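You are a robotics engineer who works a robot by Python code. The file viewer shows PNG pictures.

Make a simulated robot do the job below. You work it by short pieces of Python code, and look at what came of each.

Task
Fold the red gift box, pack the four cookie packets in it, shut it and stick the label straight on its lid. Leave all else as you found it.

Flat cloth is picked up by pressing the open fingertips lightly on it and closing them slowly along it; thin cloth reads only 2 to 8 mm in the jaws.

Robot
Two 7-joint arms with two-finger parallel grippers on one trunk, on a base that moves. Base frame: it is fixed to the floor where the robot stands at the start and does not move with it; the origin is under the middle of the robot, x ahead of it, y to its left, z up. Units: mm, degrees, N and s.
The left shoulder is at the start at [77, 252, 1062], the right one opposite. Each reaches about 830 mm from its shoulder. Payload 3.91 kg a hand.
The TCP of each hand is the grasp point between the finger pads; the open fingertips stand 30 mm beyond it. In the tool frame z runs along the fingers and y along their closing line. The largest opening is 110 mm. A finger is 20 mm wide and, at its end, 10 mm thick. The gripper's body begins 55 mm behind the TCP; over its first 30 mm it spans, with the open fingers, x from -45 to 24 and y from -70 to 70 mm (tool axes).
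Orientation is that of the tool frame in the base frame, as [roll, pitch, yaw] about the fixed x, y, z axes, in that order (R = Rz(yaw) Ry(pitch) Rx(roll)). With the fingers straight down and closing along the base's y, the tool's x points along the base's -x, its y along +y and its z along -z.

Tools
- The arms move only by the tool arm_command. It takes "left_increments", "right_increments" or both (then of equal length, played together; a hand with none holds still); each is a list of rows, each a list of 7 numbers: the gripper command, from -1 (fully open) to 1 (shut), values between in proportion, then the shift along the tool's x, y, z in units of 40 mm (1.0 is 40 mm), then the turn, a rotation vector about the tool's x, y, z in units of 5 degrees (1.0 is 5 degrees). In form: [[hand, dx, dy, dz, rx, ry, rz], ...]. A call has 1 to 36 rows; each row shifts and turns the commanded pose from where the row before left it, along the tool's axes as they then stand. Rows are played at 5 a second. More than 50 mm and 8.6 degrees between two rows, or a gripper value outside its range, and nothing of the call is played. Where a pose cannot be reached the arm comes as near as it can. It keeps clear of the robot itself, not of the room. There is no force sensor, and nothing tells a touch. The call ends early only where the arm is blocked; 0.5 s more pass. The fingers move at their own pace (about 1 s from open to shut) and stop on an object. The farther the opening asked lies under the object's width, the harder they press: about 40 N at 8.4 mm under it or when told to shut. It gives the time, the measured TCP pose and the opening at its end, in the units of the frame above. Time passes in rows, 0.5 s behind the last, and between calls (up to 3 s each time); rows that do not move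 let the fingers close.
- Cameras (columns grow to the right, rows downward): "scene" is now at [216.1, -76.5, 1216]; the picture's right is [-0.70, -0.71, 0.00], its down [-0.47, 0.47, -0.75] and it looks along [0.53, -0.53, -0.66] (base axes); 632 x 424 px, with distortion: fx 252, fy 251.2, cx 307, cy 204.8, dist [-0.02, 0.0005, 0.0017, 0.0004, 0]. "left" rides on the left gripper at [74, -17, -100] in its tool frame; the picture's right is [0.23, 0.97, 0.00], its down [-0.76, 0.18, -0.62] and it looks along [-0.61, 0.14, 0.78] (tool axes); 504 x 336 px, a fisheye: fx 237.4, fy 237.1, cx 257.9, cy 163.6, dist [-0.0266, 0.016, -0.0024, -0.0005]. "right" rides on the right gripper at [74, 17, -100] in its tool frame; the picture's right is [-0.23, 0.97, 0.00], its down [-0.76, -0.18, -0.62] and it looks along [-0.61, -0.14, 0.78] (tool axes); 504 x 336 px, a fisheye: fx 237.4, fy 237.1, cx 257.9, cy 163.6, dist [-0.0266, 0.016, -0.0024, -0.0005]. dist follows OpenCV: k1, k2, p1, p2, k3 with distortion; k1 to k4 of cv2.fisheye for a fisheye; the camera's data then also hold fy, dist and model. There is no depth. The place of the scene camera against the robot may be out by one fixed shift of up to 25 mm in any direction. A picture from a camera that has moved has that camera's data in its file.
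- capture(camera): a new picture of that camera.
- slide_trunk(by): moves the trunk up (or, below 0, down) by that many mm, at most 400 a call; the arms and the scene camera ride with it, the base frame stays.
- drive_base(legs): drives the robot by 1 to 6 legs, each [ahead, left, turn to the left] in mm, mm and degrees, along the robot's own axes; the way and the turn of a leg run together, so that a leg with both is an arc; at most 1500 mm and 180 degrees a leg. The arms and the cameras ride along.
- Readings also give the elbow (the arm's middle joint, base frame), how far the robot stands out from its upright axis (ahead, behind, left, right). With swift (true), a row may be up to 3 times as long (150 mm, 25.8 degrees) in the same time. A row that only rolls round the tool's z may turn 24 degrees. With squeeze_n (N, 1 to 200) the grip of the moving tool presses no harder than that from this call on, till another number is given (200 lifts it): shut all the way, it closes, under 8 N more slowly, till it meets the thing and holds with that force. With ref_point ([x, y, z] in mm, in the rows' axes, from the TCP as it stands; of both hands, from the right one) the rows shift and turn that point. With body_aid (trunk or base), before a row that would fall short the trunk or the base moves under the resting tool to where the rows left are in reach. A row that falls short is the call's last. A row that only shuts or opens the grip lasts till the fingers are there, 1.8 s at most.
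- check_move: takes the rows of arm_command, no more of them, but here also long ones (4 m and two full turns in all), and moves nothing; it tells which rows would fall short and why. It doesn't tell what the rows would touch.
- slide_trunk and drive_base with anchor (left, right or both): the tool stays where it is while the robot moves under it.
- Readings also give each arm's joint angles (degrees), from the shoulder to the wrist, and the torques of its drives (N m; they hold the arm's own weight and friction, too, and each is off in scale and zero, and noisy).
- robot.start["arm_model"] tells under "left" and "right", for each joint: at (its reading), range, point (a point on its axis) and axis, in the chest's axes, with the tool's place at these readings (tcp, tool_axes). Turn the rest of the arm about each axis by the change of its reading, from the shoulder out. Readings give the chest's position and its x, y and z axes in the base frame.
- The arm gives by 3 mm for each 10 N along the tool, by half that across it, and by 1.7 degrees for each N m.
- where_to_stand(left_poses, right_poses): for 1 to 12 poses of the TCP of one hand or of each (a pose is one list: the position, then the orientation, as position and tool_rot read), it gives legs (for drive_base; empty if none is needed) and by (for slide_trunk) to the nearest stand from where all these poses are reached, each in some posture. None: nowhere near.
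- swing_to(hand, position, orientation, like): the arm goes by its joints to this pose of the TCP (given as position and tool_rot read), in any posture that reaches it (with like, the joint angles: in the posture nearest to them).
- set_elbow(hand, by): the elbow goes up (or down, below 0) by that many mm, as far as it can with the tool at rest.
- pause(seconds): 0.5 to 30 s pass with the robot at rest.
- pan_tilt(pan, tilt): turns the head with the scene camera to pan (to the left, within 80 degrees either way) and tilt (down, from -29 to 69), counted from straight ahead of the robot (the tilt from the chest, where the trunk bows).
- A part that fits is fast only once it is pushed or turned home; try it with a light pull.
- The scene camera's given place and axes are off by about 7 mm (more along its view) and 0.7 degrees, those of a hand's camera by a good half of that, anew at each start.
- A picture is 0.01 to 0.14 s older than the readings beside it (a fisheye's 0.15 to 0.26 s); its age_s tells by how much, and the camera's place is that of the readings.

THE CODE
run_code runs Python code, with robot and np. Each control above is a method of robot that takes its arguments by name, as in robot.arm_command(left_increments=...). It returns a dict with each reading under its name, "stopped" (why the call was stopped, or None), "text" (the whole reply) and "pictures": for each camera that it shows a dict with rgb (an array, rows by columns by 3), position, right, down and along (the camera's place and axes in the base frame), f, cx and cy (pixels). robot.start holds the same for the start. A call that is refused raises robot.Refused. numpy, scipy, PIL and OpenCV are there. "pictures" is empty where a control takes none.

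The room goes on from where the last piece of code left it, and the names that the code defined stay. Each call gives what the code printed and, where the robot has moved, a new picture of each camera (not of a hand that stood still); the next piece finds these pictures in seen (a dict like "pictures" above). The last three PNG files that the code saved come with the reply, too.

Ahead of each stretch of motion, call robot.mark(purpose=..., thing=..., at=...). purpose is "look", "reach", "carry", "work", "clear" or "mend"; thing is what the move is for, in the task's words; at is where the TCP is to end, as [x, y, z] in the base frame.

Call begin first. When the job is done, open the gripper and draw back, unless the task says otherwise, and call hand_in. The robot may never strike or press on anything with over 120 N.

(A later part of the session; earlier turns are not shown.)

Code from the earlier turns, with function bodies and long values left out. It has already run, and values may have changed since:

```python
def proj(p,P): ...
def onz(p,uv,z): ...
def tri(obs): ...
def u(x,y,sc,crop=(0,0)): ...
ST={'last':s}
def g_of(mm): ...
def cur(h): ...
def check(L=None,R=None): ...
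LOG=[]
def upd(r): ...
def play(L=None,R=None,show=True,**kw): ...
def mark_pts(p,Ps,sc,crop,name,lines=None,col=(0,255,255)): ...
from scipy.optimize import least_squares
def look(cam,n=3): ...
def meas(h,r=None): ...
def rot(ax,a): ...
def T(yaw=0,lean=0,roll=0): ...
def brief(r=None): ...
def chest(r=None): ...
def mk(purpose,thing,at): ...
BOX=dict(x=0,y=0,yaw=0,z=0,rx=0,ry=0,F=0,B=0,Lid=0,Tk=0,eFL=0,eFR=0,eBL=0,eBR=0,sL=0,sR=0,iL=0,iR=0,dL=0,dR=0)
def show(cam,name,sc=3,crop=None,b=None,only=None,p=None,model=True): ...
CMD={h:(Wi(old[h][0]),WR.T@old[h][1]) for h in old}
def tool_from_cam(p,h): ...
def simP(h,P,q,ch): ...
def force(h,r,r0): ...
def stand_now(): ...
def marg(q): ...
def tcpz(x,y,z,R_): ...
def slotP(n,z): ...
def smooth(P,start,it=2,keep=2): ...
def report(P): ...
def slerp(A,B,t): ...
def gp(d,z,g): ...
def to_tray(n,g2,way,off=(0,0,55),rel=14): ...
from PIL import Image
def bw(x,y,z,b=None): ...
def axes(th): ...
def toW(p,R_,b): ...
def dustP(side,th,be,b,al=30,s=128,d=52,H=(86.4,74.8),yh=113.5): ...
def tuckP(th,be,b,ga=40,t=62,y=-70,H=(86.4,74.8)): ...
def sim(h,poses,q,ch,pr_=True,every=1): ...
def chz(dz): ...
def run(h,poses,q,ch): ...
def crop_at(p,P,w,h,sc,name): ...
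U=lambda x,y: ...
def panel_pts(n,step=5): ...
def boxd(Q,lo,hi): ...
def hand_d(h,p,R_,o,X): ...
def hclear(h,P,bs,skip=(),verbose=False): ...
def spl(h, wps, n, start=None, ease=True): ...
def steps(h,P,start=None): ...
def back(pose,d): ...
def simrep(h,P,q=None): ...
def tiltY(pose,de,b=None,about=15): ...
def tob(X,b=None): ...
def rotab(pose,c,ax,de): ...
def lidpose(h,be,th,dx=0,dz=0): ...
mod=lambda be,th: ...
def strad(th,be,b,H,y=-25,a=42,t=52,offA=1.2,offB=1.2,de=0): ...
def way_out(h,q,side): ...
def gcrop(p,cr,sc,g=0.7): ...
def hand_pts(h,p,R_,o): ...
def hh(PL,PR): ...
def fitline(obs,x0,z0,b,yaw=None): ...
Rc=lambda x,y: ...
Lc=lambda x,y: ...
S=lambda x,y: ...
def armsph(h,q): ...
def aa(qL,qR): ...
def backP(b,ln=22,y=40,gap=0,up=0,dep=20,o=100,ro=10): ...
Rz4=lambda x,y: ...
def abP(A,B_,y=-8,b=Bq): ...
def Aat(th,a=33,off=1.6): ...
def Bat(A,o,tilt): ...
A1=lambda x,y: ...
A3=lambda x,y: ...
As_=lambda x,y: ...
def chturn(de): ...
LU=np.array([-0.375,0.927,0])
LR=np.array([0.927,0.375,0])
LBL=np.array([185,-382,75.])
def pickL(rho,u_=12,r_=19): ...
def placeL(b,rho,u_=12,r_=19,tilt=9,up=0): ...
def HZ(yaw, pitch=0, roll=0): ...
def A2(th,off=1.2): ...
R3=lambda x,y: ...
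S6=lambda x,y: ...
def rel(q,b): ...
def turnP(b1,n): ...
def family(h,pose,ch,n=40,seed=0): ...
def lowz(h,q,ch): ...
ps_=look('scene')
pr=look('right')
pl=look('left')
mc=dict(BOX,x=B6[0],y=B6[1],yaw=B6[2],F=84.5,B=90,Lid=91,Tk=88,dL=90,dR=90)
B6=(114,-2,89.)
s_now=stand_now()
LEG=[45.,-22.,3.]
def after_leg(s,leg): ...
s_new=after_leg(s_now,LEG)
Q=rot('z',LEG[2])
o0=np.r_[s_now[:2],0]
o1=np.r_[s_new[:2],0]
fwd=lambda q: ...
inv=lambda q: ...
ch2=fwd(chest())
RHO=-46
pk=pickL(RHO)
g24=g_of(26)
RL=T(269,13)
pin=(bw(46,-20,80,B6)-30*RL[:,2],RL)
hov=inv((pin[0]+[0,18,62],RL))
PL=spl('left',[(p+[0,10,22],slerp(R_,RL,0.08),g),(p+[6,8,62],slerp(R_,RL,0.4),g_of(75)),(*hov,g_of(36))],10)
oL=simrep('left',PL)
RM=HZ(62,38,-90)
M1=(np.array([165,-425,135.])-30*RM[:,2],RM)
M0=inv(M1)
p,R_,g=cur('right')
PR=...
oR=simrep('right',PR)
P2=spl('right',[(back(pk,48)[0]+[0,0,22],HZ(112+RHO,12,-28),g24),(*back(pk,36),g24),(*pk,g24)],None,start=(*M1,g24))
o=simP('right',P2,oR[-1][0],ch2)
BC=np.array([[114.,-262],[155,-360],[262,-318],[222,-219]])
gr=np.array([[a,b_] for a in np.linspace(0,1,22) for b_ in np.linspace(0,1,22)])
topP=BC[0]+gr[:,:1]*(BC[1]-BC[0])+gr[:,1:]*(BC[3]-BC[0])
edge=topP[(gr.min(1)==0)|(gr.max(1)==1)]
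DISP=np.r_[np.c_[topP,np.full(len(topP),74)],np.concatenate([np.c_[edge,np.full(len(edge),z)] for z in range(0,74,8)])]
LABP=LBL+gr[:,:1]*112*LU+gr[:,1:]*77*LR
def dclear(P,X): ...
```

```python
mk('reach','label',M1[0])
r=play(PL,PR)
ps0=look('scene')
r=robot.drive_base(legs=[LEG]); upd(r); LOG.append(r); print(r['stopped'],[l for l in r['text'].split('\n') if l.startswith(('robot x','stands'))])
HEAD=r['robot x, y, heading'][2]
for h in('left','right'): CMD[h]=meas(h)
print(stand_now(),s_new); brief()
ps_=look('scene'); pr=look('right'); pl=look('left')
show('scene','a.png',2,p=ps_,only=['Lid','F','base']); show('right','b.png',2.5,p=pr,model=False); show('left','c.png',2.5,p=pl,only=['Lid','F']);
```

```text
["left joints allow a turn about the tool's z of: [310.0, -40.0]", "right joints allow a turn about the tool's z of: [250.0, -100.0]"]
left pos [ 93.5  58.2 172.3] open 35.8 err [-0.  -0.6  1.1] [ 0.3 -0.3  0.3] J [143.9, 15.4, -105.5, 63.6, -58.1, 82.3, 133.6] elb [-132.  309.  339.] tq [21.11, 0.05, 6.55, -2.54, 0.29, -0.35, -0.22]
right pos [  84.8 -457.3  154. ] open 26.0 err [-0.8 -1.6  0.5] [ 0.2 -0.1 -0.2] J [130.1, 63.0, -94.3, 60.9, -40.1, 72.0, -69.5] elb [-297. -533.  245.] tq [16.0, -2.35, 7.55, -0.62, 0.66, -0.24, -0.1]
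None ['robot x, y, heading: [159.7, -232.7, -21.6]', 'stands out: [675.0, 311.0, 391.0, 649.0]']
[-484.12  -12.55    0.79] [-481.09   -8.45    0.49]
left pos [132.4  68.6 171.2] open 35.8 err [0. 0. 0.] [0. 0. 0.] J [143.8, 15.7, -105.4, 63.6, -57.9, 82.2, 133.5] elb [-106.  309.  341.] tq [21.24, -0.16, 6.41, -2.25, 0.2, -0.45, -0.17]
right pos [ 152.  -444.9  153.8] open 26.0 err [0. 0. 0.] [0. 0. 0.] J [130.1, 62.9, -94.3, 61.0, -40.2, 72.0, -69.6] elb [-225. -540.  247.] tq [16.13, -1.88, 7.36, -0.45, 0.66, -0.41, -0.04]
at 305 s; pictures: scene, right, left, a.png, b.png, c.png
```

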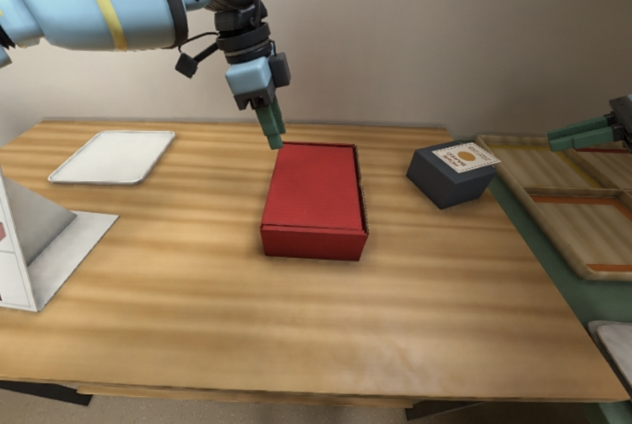

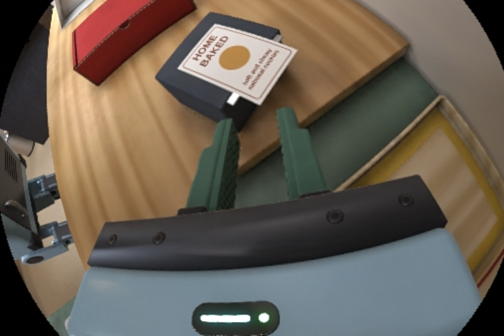

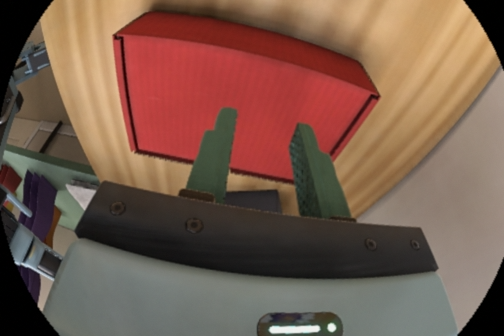

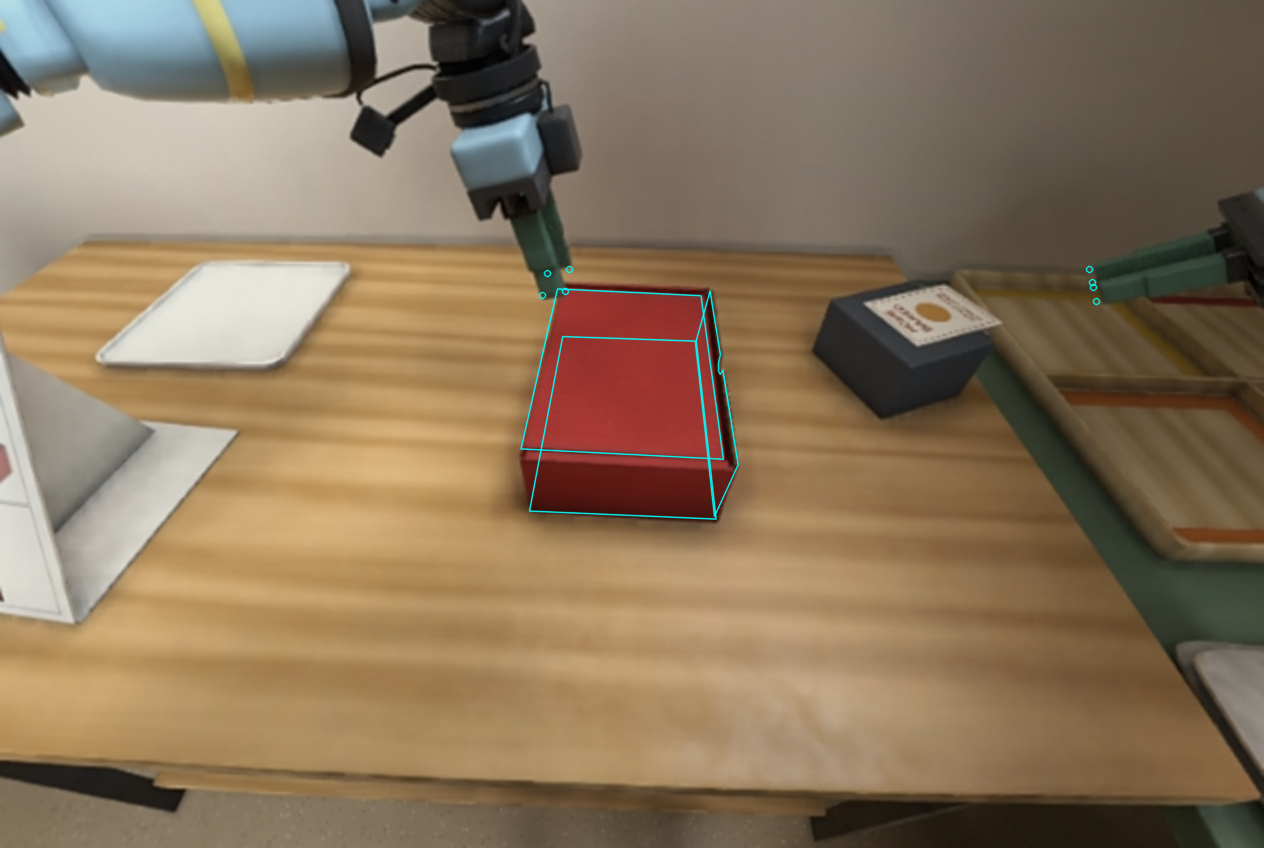

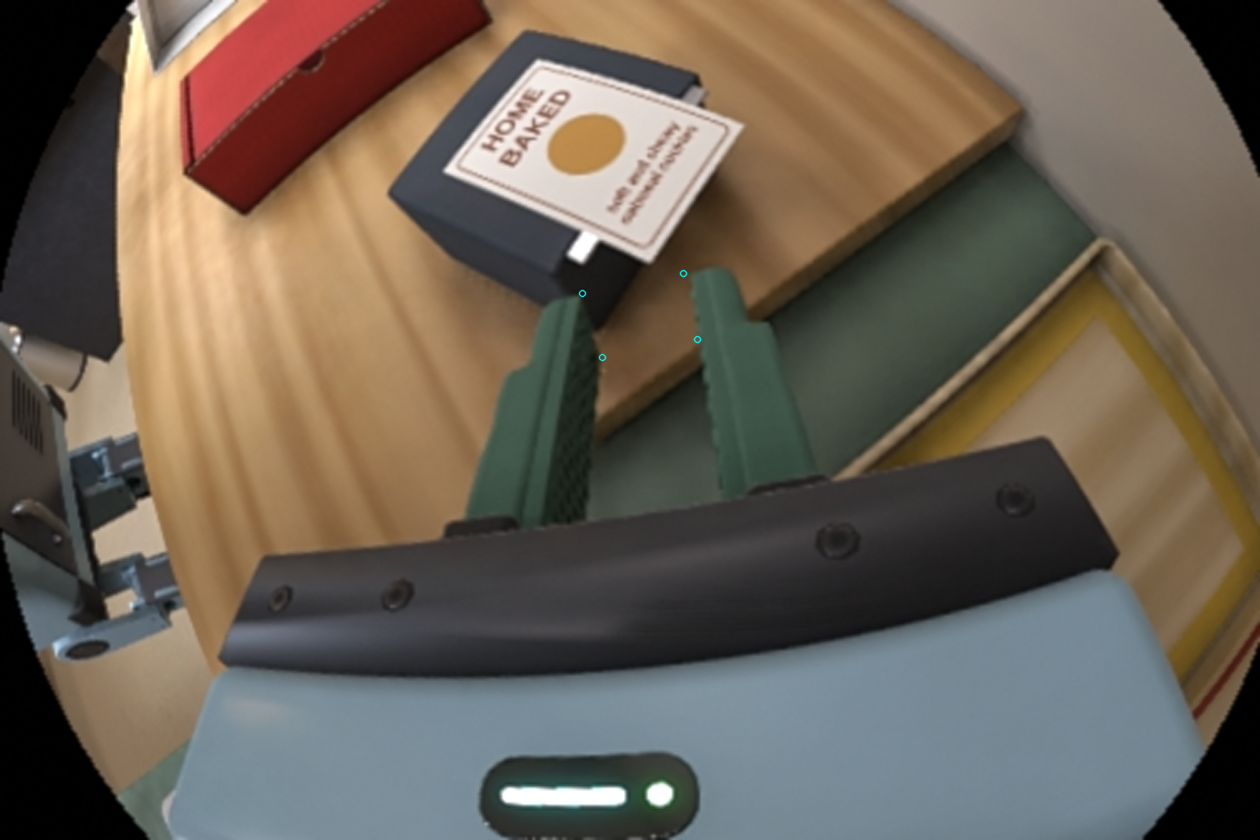

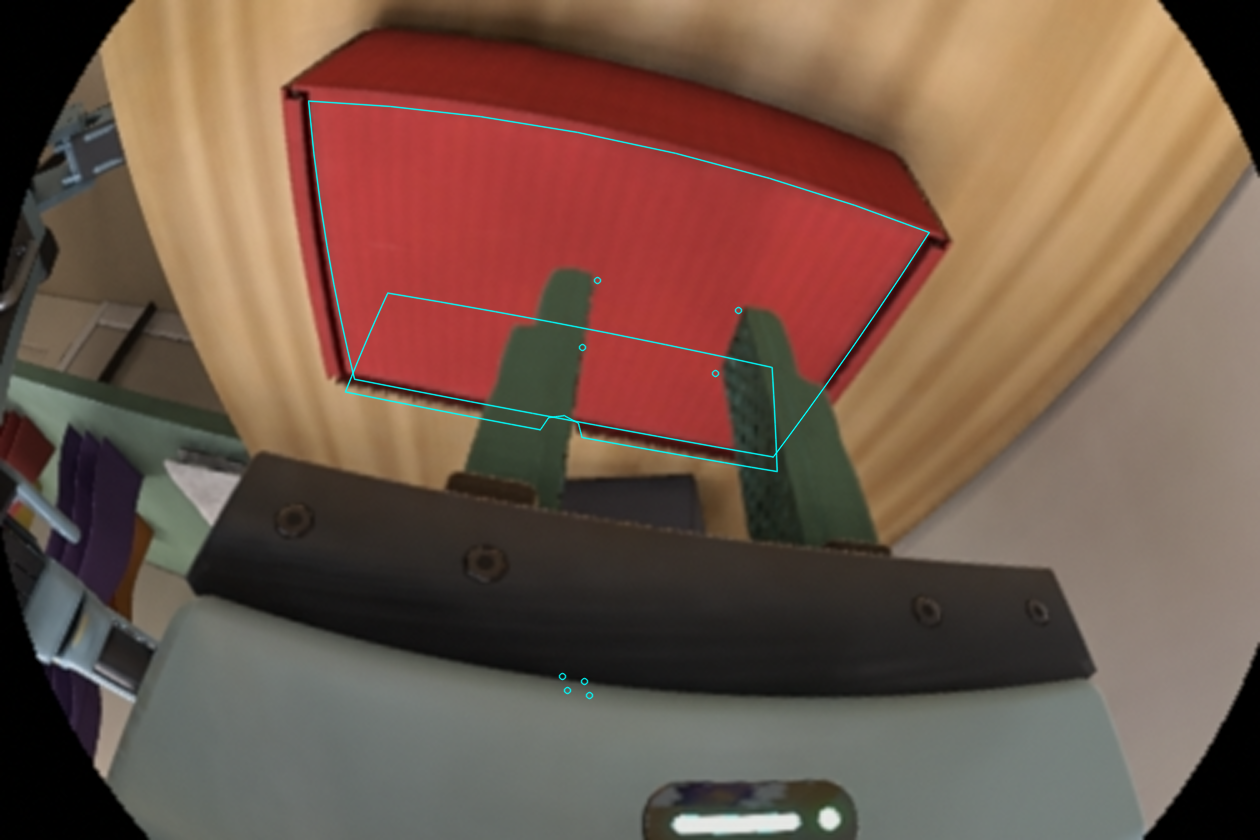

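```python
PLAB4=pr; PLAB4s=ps_; PBOXL=pl
Image.fromarray(gcrop(pr,(160,5,320,135),7,0.8)).save('a.png'); Image.fromarray(gcrop(ps_,(400,125,520,215),9,0.7)).save('b.png')
print(tool_from_cam(pr,'right')[0]-CMD['right'][0],np.round(pr['position']))
```

```text
[ 0.79 -2.75 -0.12] [ 151. -486.  276.]
at 305 s; pictures: a.png, b.png
```

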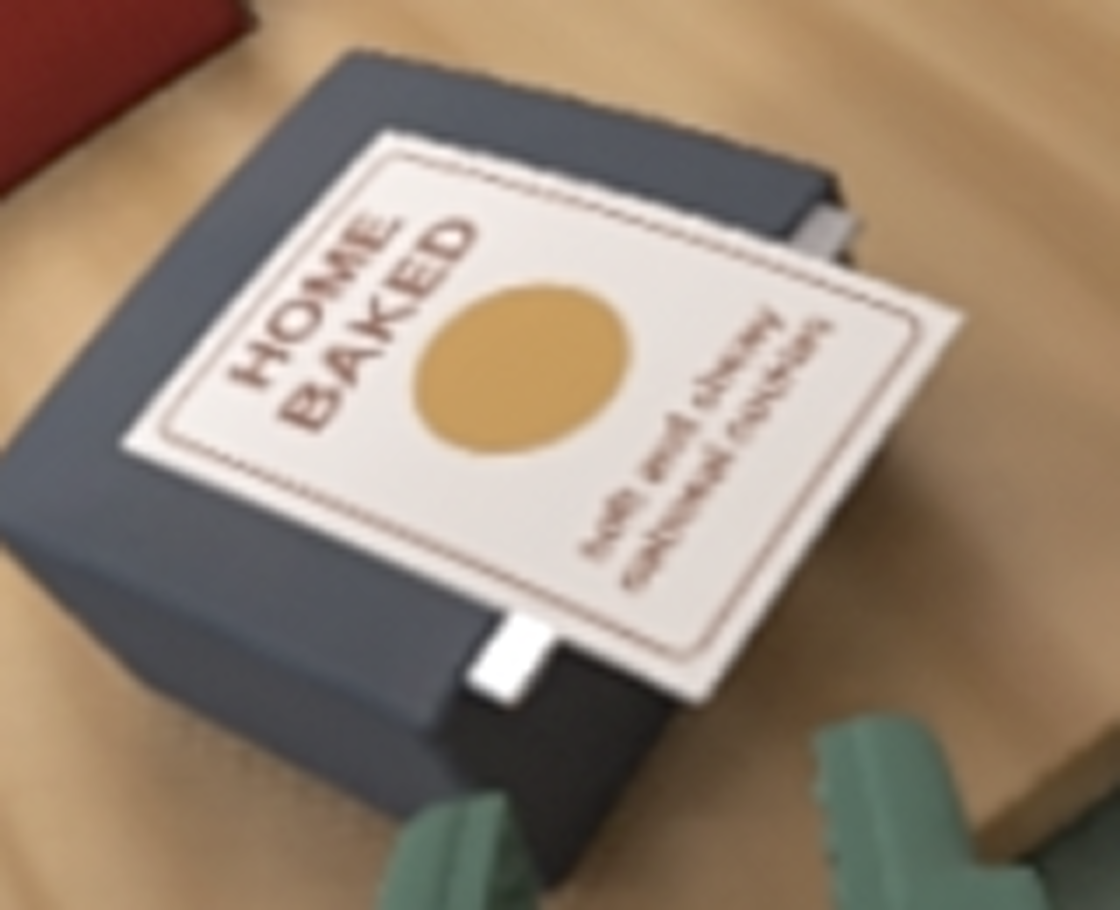

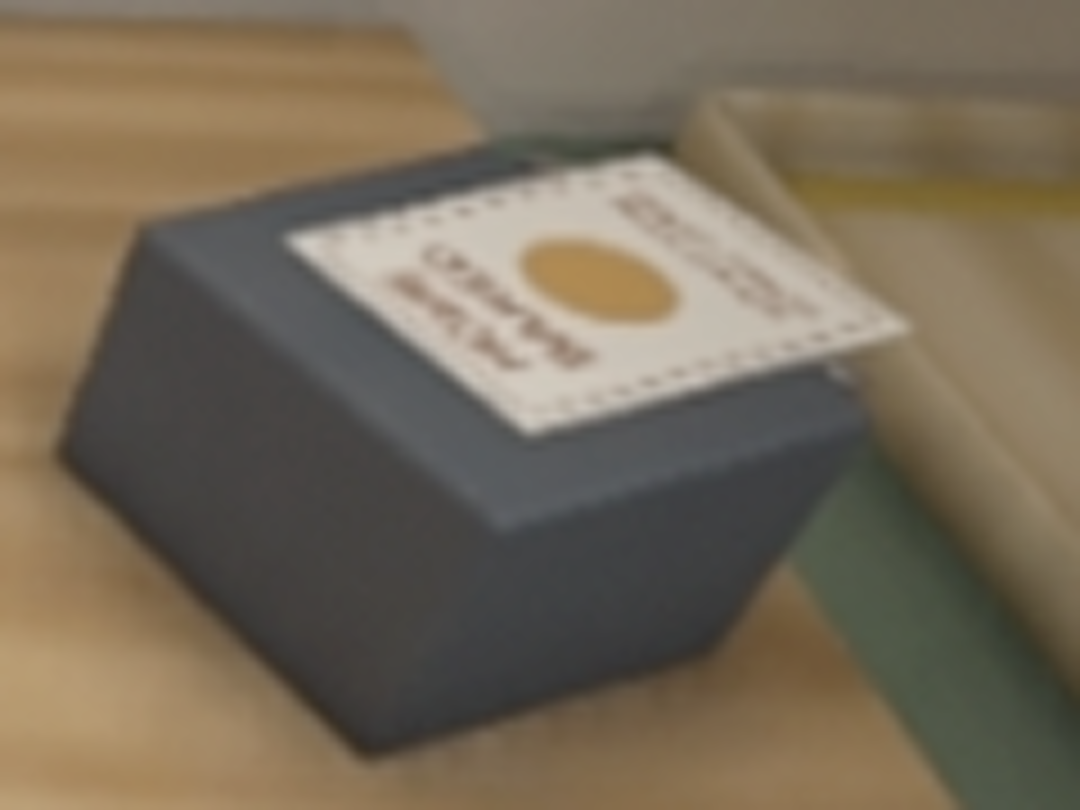

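```python
A4=lambda x,y:(PLAB4,u(x,y,7,(160,5))); A5=lambda x,y:(PLAB4s,u(x,y,9,(400,125)))
OB={'TR':[A4(385,126),A5(282,236),A1(184,148),A3(161,168)],'TL':[A4(120,442),A5(527,438),A1(238,409),A3(343,251)],'BL':[A4(706,705),A5(915,327),A1(528,374),A3(525,157)],'BR':[A4(968,314),A5(652,150),A1(486,142),A3(362,89)]}
LC={}
for k,o in OB.items():
    X,e=tri(o); X2,e2=tri([o[0],o[2],o[3]]); X3,e3=tri(o[:2]); LC[k]=X2; print(k,np.round(X,1),np.round(X2,1),np.round(X3,1),e2)
for z in(73,75,77):
    C=np.array([onz(*OB[k][0],z) for k in('BL','BR','TR','TL')]); print(z,np.round(C[:,:2],1).tolist(),np.round([np.linalg.norm(C[i]-C[(i+1)%4]) for i in range(4)],1),np.round([np.degrees(np.arctan2(*(C[(i+1)%4]-C[i])[1::-1])) for i in range(4)],1))
    print('  plate',[np.round(onz(*A4(*q),z-1.5)[:2],1).tolist() for q in((512,707),(558,640),(865,222))],'blk',np.round(onz(*A4(432,738),z-1)[:2],1),np.round(onz(*A4(556,893),0)[:2],1))
print(np.round(tri([(PLAB4,u(1100,243,2.5)),A5(712,95),As_(322,57)])[0]))
```

```text
TR [ 212.5 -247.6   79.4] [ 212.8 -247.4   80.2] [ 211.3 -247.7   78.6] [array([ 0.4, -1. ]), array([-0.8,  0.4]), array([1. , 0.2])]
TL [ 141.2 -276.7   78.5] [ 141.9 -276.3   79.7] [ 139.3 -276.7   77.6] [array([ 0.5, -1.2]), array([-0. ,  0.7]), array([0.5, 0.6])]
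BL [ 184.7 -382.9   78.2] [ 185.1 -382.5   78.9] [ 183.8 -383.9   77. ] [array([-0.2, -2.3]), array([ 0.7, -0.4]), array([1.1, 1.5])]
BR [ 255.3 -353.8   79.4] [ 255.4 -353.6   80.1] [ 254.9 -354.5   77.9] [array([-0.2, -1.9]), array([ 0.2, -0.5]), array([1.2, 1.2])]
73 [[184.8, -381.5], [257.5, -351.2], [213.6, -240.0], [140.2, -270.3]] [ 78.8 119.5  79.4 119.9] [  22.6  111.6 -157.6  -68.1]
  plate [[163.8, -362.4], [175.0, -357.8], [259.2, -323.5]] blk [ 152.  -358.8] [ 153.3 -357. ]
75 [[184.5, -382.5], [256.5, -352.5], [213.0, -242.4], [140.3, -272.4]] [ 78.  118.4  78.6 118.7] [  22.6  111.6 -157.6  -68.1]
  plate [[163.6, -363.6], [174.8, -359.0], [258.2, -325.1]] blk [ 152.  -360.1] [ 153.3 -357. ]
77 [[184.2, -383.6], [255.4, -353.8], [212.4, -244.9], [140.4, -274.5]] [ 77.2 117.2  77.9 117.5] [  22.6  111.6 -157.6  -68.1]
  plate [[163.5, -364.8], [174.5, -360.3], [257.1, -326.7]] blk [ 152.  -361.3] [ 153.3 -357. ]
[ 428. -490.   -5.]
at 305 s; pictures: none, as the robot has not moved
```

```python
LBL=np.array([184.0,-382.5,77.3]); LU=np.array([np.cos(np.radians(112)),np.sin(np.radians(112)),0]); LR=np.array([LU[1],-LU[0],0]); RHO=-43
pk=pickL(RHO,13,19)
P2=spl('right',[(back(pk,46)[0]+[0,0,24],HZ(112+RHO,12,-28),g24),(*back(pk,33),g24)],None)
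o=simrep('right',P2+[(*pk,g24)]); print([round(lowz('right',k[0],chest())) for k in o],dclear(P2,DISP),check(None,P2+[(*pk,g24)])['text'])
mk('reach','label',pk[0])
r=play(None,P2)
ps_=look('scene'); pr=look('right')
print(tool_from_cam(pr,'right')[0]-CMD['right'][0])
show('scene','a.png',4,(380,90,632,280),p=ps_,model=False); mark_pts(pr,[LBL,LBL+77.5*LR,LBL+117*LU],2.5,(0,0,504,336),'b.png');
```

```text
right 15 steps [33.   7.2] err 0.0 marg 30 leaf 685 minJ6 73 end [106.  49. -90.  39.   6.  79. -16.]
[178, 173, 165, 154, 142, 130, 117, 104, 91, 76, 61, 45, 30, 22, 22] [78, 74, 70, 67, 63, 60, 57, 54, 51, 48, 46, 43, 38, 36] every row is in reach
["right joints allow a turn about the tool's z of: [190.0, -160.0]"]
left pos [133.1  68.9 170.9] open 35.8 err [ 0.6  0.3 -0.3] [0. 0. 0.] J [143.8, 15.6, -105.4, 63.6, -57.9, 82.2, 133.5] elb [-104.  307.  338.] tq [21.59, 0.3, 6.31, -2.12, 0.19, -0.26, -0.2]
right pos [ 175.3 -422.8   76.9] open 26.0 err [ 1.1 -0.7 -0.4] [ 0.1 -0.1 -0.1] J [104.4, 49.5, -85.6, 34.0, 2.8, 84.4, -14.8] elb [-171. -493.  151.] tq [17.98, 3.72, 5.32, -0.83, 1.05, 0.33, -0.05]
[ 0.09 -0.34 -0.63]
at 308 s; pictures: scene, right, a.png, b.png
```

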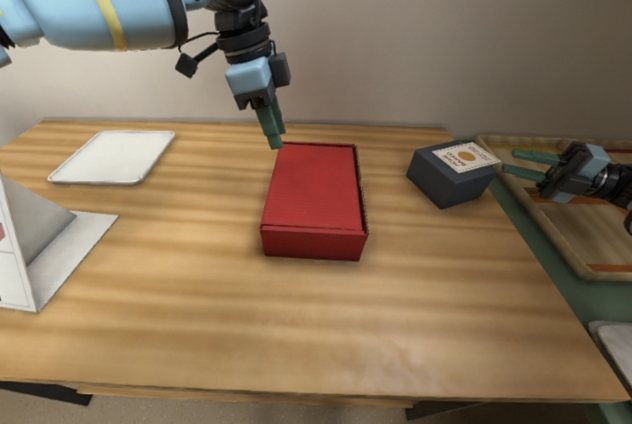

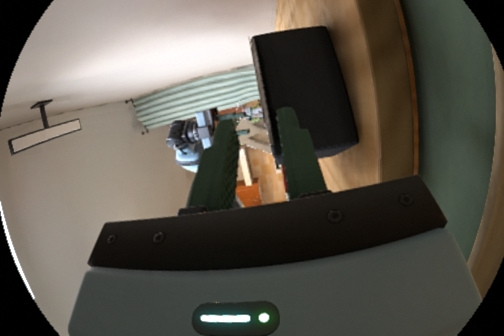

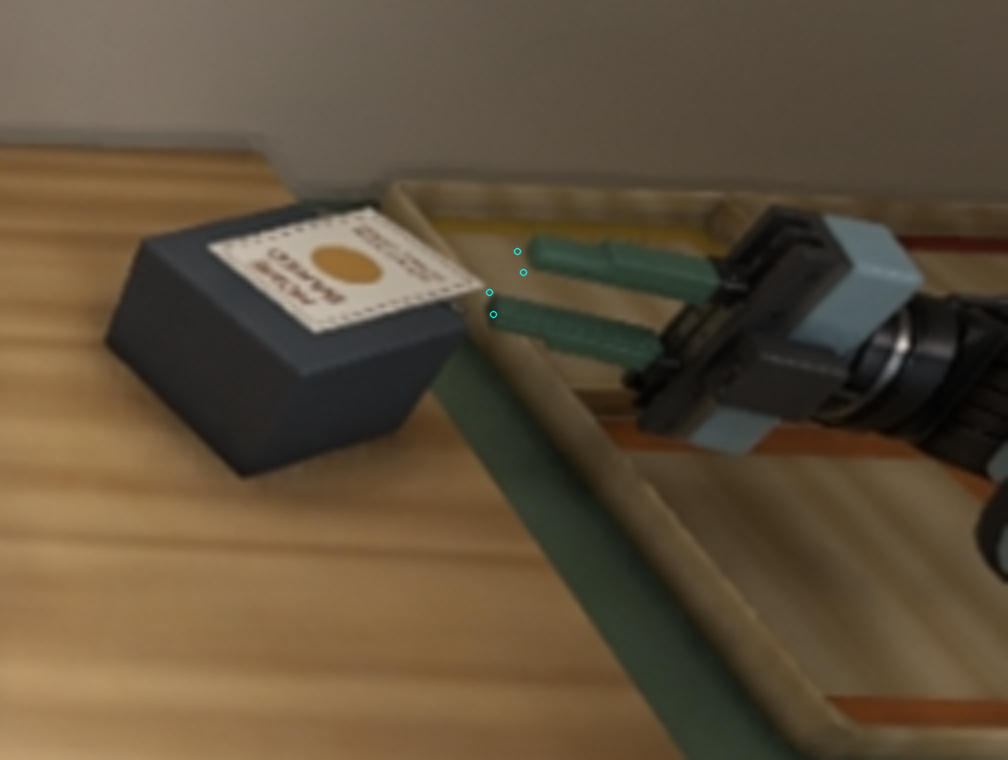

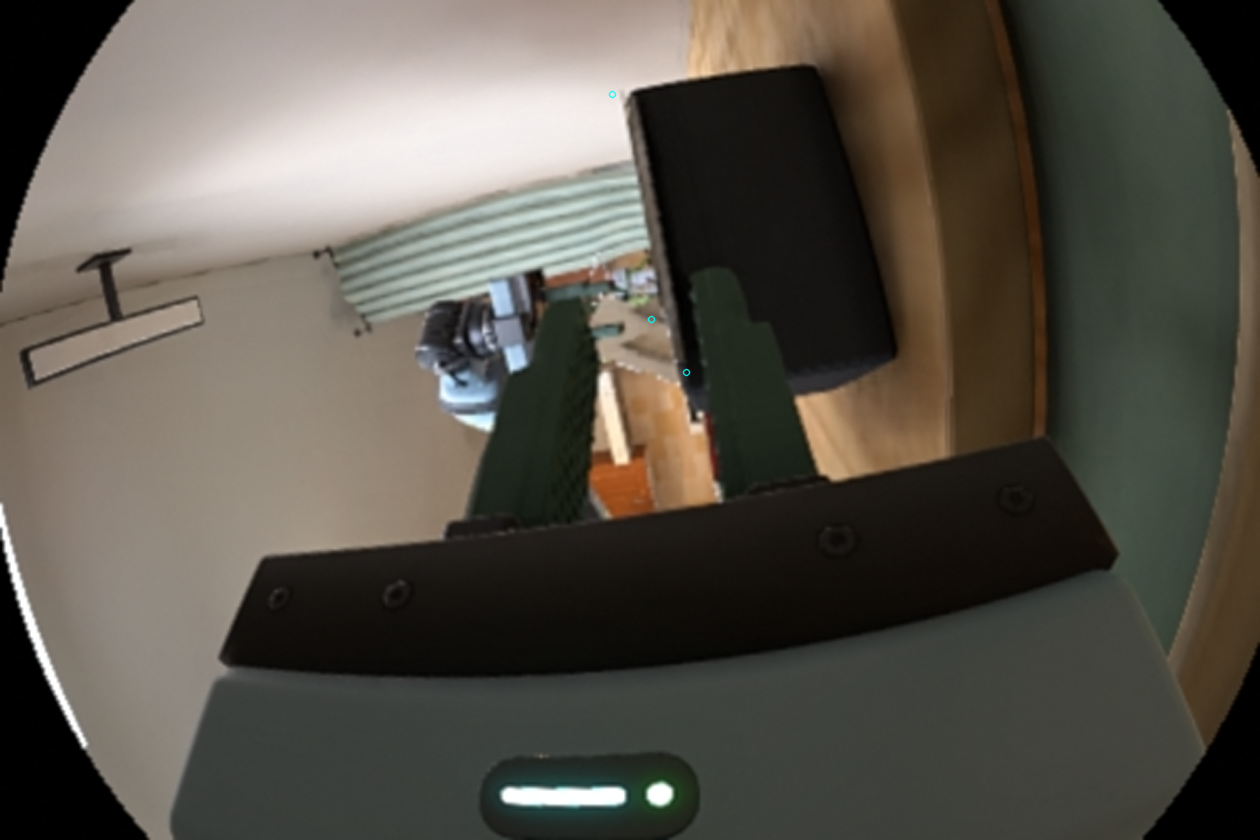

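```python
Image.fromarray(gcrop(pr,(225,25,305,165),7,1.0)).save('a.png')
for z in(73,75,77): print(z,np.round((proj(pr,[[184,-382.5,z],[255.6,-353.6,z]])-[225,25]+0.5)*7-0.5))
```

```text
73 [[292. 712.]
 [176.  82.]]
75 [[272. 715.]
 [159.  86.]]
77 [[252. 719.]
 [142.  90.]]
at 308 s; pictures: a.png
```

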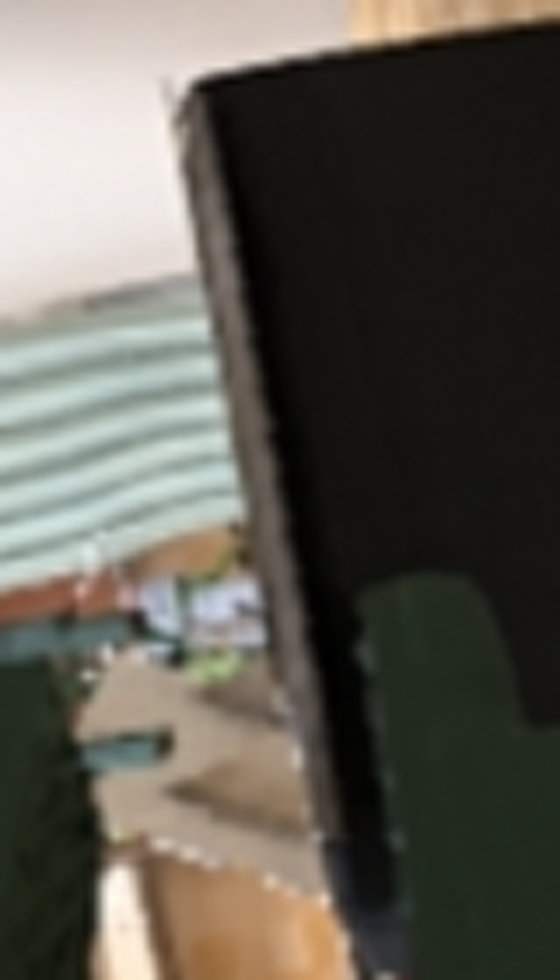

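```python
LBL=np.array([184.3,-382.0,75.5]); pk=pickL(RHO,13,19)
P=[(*back(pk,16),g24),(*back(pk,3),g_of(20)),(*pk,g_of(14))]+[(*pk,1.0)]*3
print(check(None,P)['text']); R_pre=ST['last']
r=play(None,P,squeeze_n=25); print(force('right',r,R_pre)); R_pre=r
ps_=look('scene'); pr=look('right'); print(tool_from_cam(pr,'right')[0]-CMD['right'][0])
Image.fromarray(gcrop(ps_,(400,115,560,225),7,0.7)).save('a.png'); Image.fromarray(gcrop(pr,(170,0,370,220),4,0.7)).save('b.png')
```

```text
every row is in reach
["right joints allow a turn about the tool's z of: [200.0, -160.0]"]
left pos [133.3  69.  170.8] open 35.8 err [ 0.8  0.3 -0.4] [0. 0. 0.] J [143.8, 15.6, -105.4, 63.6, -57.9, 82.2, 133.5] elb [-104.  307.  338.] tq [21.36, 0.96, 5.68, -1.67, 0.16, -0.22, -0.16]
right pos [ 186.5 -392.2   74. ] open 0.6 err [ 0.2 -1.4 -1.5] [ 0.1 -0.  -0. ] J [105.9, 48.5, -89.8, 38.2, 5.9, 79.4, -16.1] elb [-169. -488.  156.] tq [19.28, 3.36, 5.66, -0.83, 1.07, 0.26, -0.06]
[0.92 0.46 0.99]
[ 0.07 -0.99 -1.52]
at 310 s; pictures: scene, right, a.png, b.png
```

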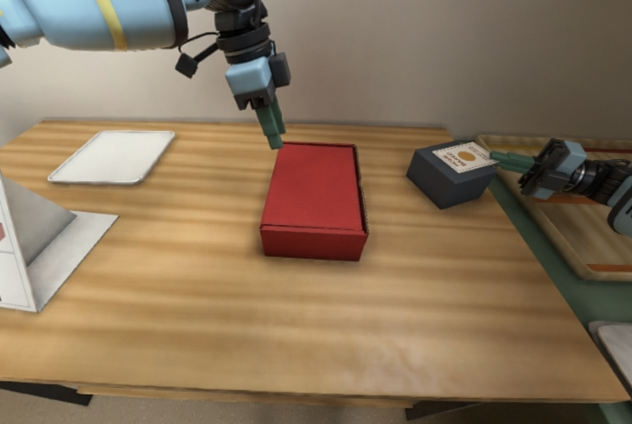

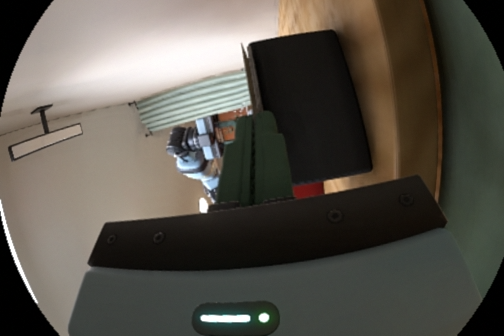

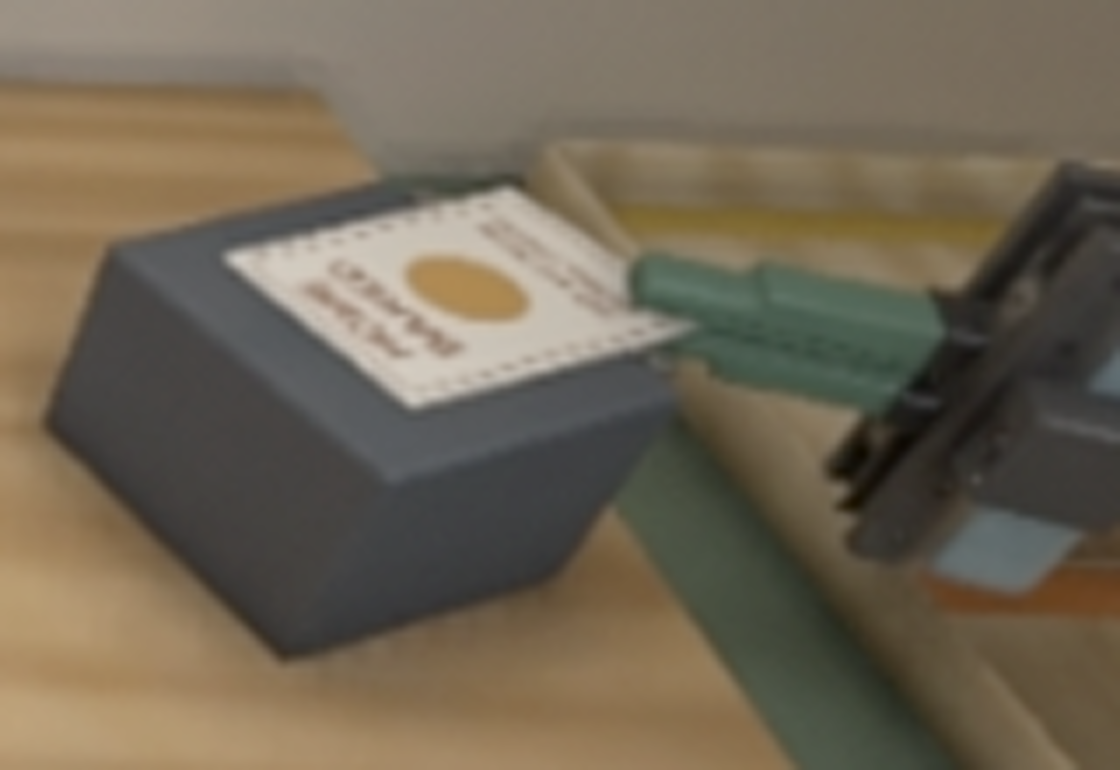

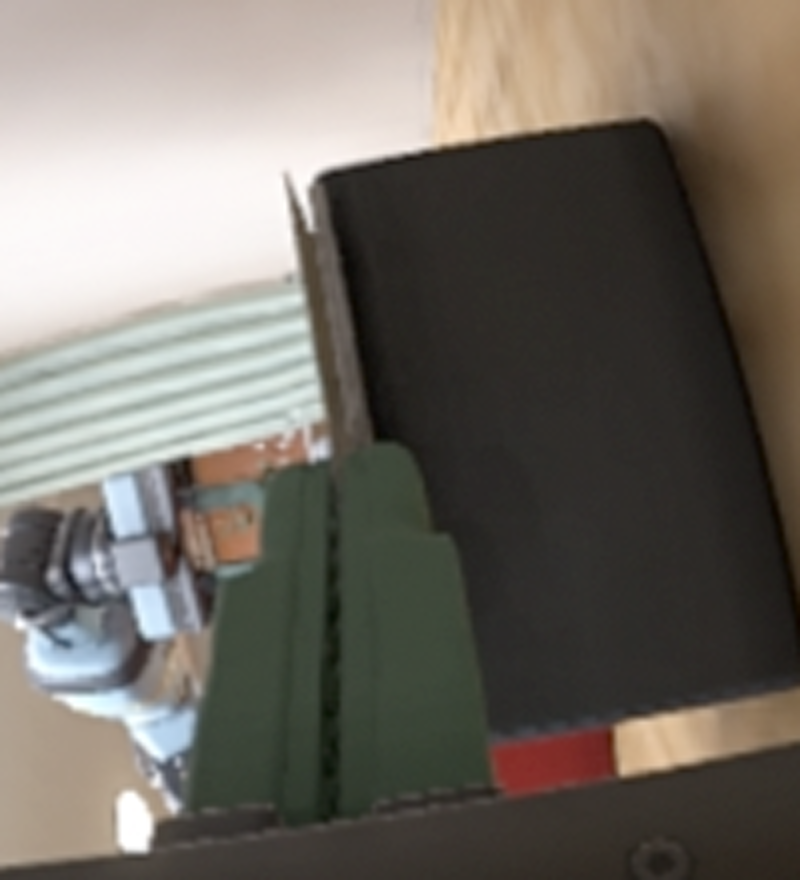

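```python
PGRIP=ps_; G_L=CMD['right']
P=[(pk[0]-LU*a+[0,0,z],pk[1],1.0) for a,z in((2,3),(6,9),(10,18))]
mk('carry','label',bw(-45,0,95,B6))
r=play(None,P); print(force('right',r,R_pre))
ps_=look('scene'); pr=look('right')
Image.fromarray(gcrop(ps_,(400,105,560,225),7,0.7)).save('a.png'); Image.fromarray(gcrop(pr,(170,0,370,220),4,0.7)).save('b.png')
```

```text
["right joints allow a turn about the tool's z of: [190.0, -160.0]"]
left pos [133.1  69.1 170.9] open 35.8 err [ 0.7  0.5 -0.3] [0. 0. 0.] J [143.8, 15.6, -105.4, 63.6, -57.9, 82.2, 133.5] elb [-104.  307.  338.] tq [21.42, 0.52, 6.26, -1.85, 0.23, -0.29, -0.15]
right pos [ 189.6 -401.1   93.7] open 0.5 err [-0.5 -1.   0.2] [ 0.1 -0.  -0. ] J [107.8, 47.7, -89.6, 34.7, 5.1, 81.9, -13.8] elb [-160. -482.  163.] tq [19.06, 2.63, 5.14, -0.71, 0.92, 0.2, -0.05]
[ 0.57  0.92 -0.81]
at 311 s; pictures: scene, right, a.png, b.png
```

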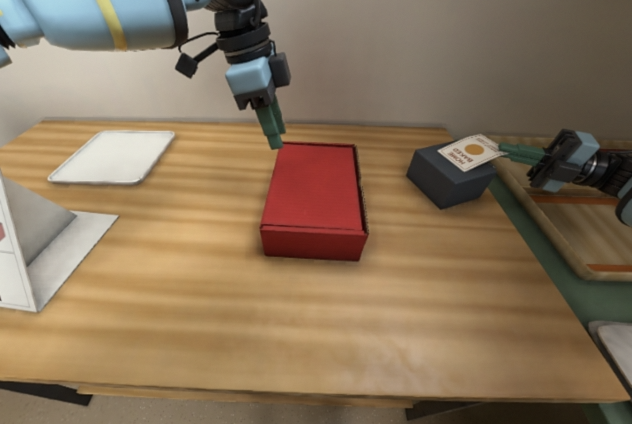

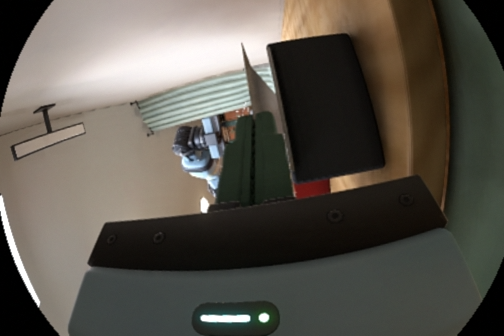

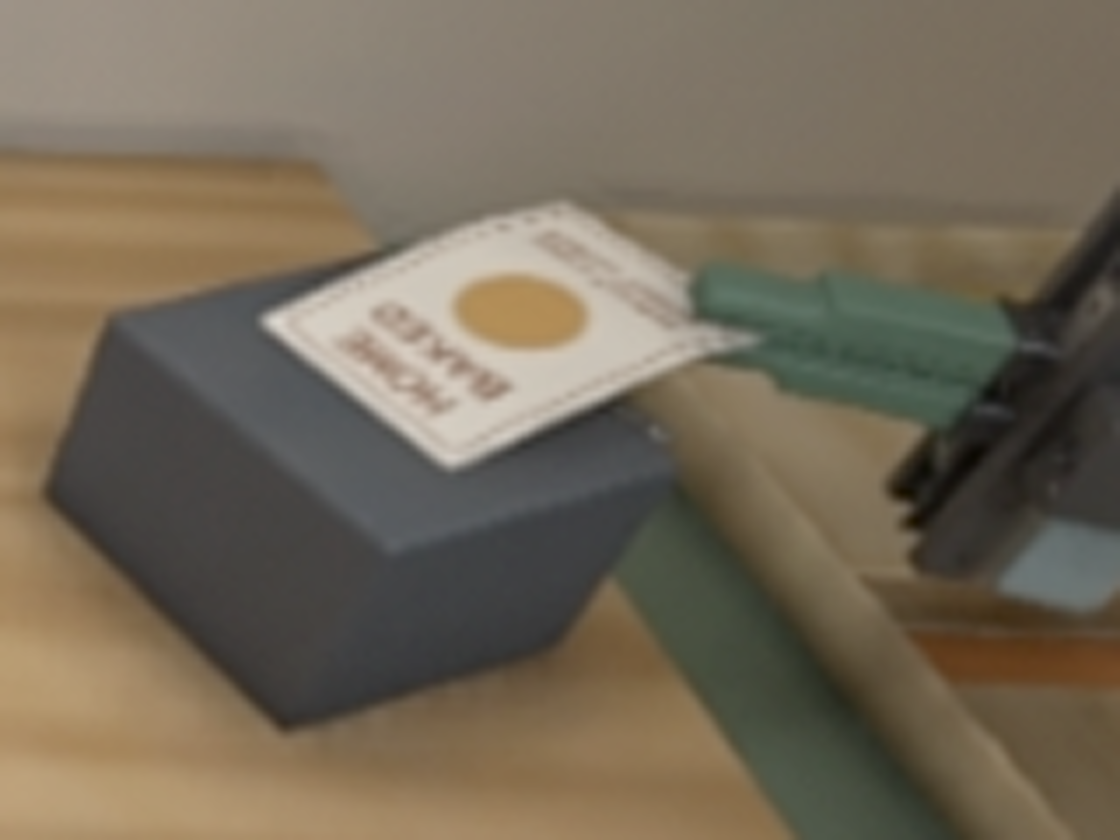

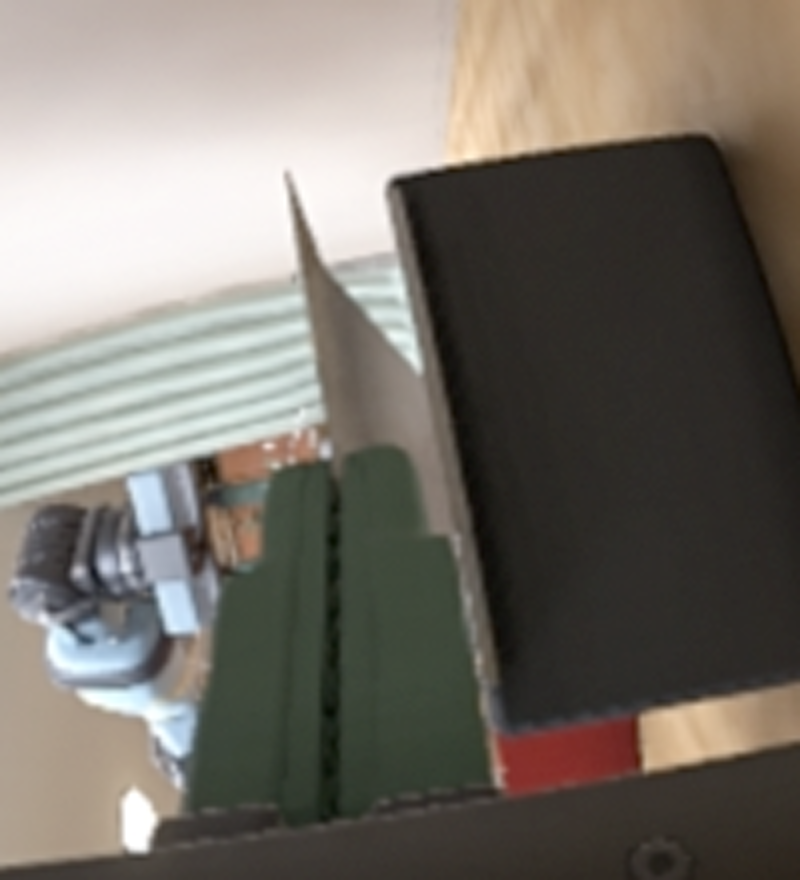

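```python
p,R_,g=cur('right')
P=[(p+[-1,0,22],R_,1.0),(p+[-7,6,50],rot('z',-2)@R_,1.0),(p+[-20,20,72],rot('z',-5)@R_,1.0)]
print(check(None,P)['text'])
r=play(None,P)
ps_=look('scene'); pr=look('right')
Image.fromarray(gcrop(ps_,(390,60,590,220),5,0.7)).save('a.png'); Image.fromarray(gcrop(pr,(170,0,420,230),4,0.7)).save('b.png')
```

```text
every row is in reach
["right joints allow a turn about the tool's z of: [200.0, -180.0]"]
left pos [133.6  69.  170.4] open 35.8 err [ 1.1  0.4 -0.8] [ 0.   0.1 -0. ] J [143.8, 15.6, -105.4, 63.6, -57.9, 82.2, 133.5] elb [-104.  307.  338.] tq [21.73, 1.51, 6.2, -2.21, 0.24, -0.31, -0.1]
right pos [ 172.6 -379.8  165.9] open 0.5 err [2.5 0.3 0.4] [ 0.1 -0.   0.1] J [114.2, 61.5, -88.2, 64.0, 2.5, 61.1, -7.2] elb [-217. -538.  199.] tq [17.38, 2.08, 7.86, 0.16, 0.82, 0.01, -0.02]
at 312 s; pictures: scene, right, a.png, b.png
```

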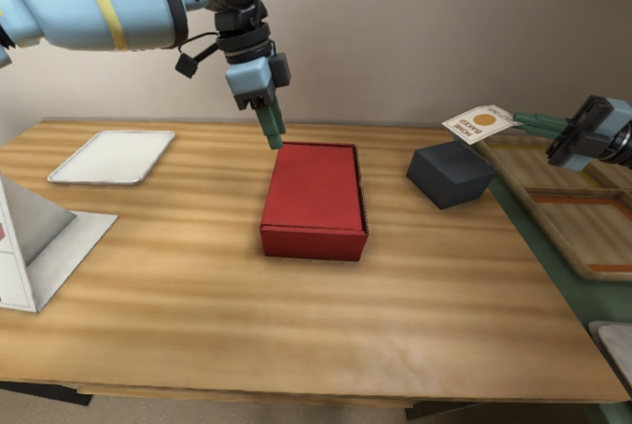

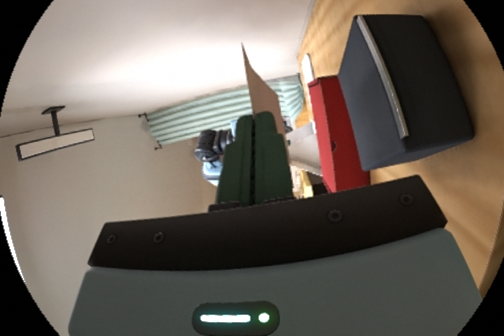

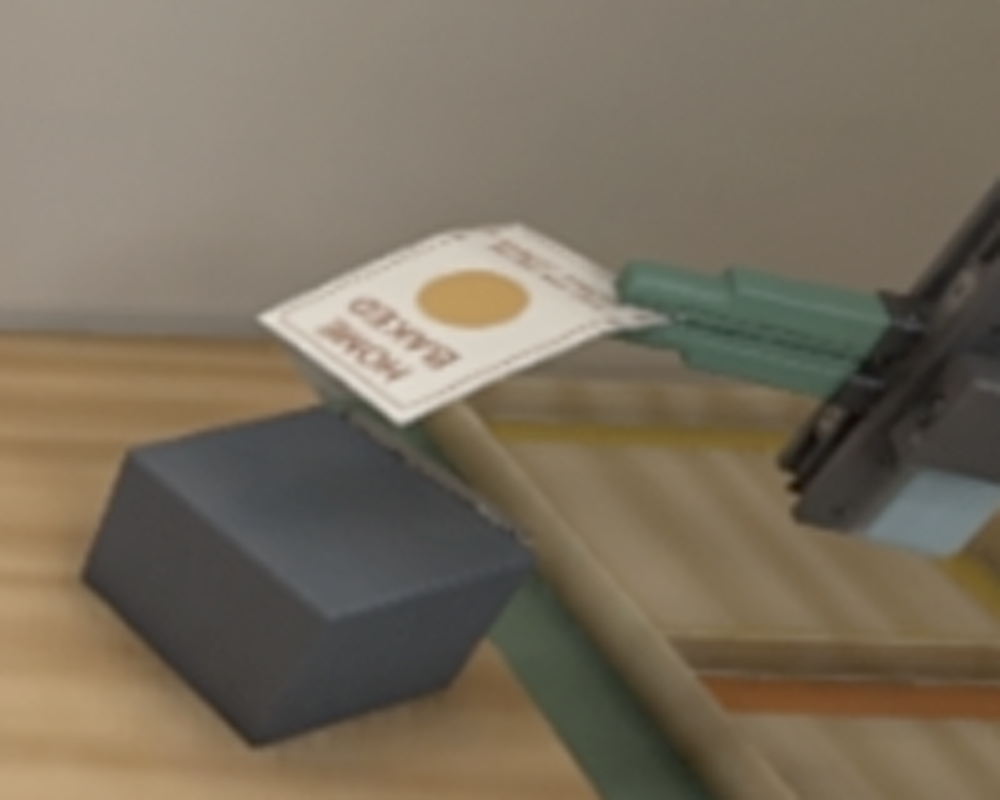

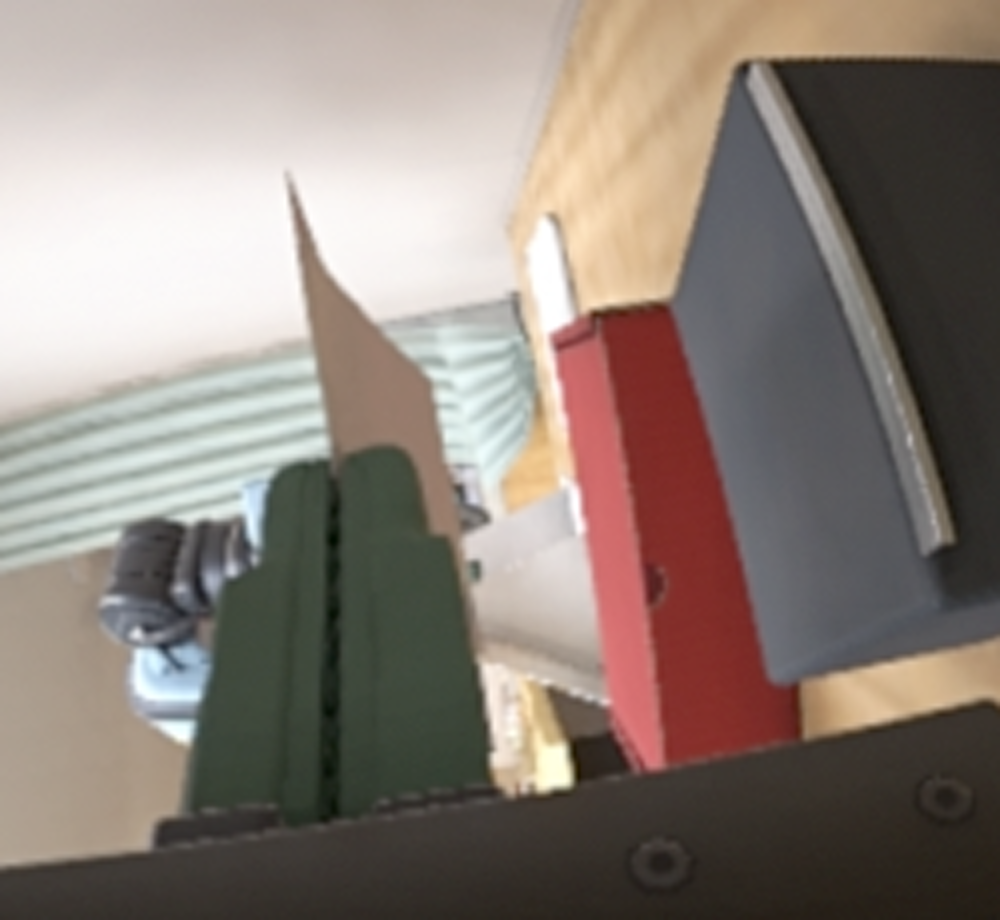

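```python
LW_,LL_=77.8,117.8
def lab_tool(v):
    u0,r0,rho,dl,h=v; a=np.radians(rho)
    # tool frame: z forward, x = right of the pointing direction, y = down
    U=np.array([np.sin(a),0,np.cos(a)]); Rr=np.array([np.cos(a),0,-np.sin(a)]); D=np.array([0,1.,0])
    BLp=np.array([0,0,30.])-u0*U-r0*Rr; U2=U*np.cos(np.radians(dl))+D*np.sin(np.radians(dl))
    return dict(BL=BLp,BR=BLp+LW_*Rr,HL=BLp+h*U,HR=BLp+h*U+LW_*Rr,TL=BLp+h*U+(LL_-h)*U2,TR=BLp+h*U+(LL_-h)*U2+LW_*Rr)
PH1=(ps_,pr); pt,Rt=tool_from_cam(pr,'right')
obsR={'BR':u(288,170,4,(170,0)),'HR':u(325,272,4,(170,0)),'TR':u(432,383,4,(170,0))}
obsS={k:u(*q,5,(390,60)) for k,q in dict(BR=(517,222),HR=(452,231),TR=(257,318),TL=(400,424),BL=(668,320),HL=(608,331)).items()}
def f(x):
    C=lab_tool(x[:5]); o=[(proj(pr,[pt+Rt@C[k]])[0]-obsR[k])/0.4 for k in obsR]+[(proj(ps_,[pt+Rt@C[k]])[0]+x[5:7]-obsS[k])/0.4 for k in obsS]
    return np.r_[np.concatenate(o),(x[0]-12.5)/2,(x[1]-18.5)/2,(x[2]+43)/1.0,x[5:7]/3]
so=least_squares(f,[13,19,-43,15,27,0,0]); print(np.round(so.x,1),np.round(so.fun,1)); LV=so.x[:5]
print({k:np.round(v,1) for k,v in lab_tool(LV).items()})
```

```text
[ 12.4  17.5 -44.6  12.5  35.4   3.4   0.2] [ 2.2  0.5  2.3 -4.6  6.3  2.3 -1.1  3.4 -4.4  3.8 -2.1 -5.5 -0.9 -5.4  8.3  1.4  0.1  2.3 -0.  -0.5 -1.6  1.1  0.1]
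{'BL': array([-3.7,  0. ,  8.9]), 'BR': array([51.7,  0. , 63.5]), 'HL': array([-28.6,   0. ,  34.1]), 'HR': array([26.8,  0. , 88.7]), 'TL': array([-85. ,  17.9,  91.4]), 'TR': array([-29.6,  17.9, 146. ])}
at 312 s; pictures: none, as the robot has not moved
```

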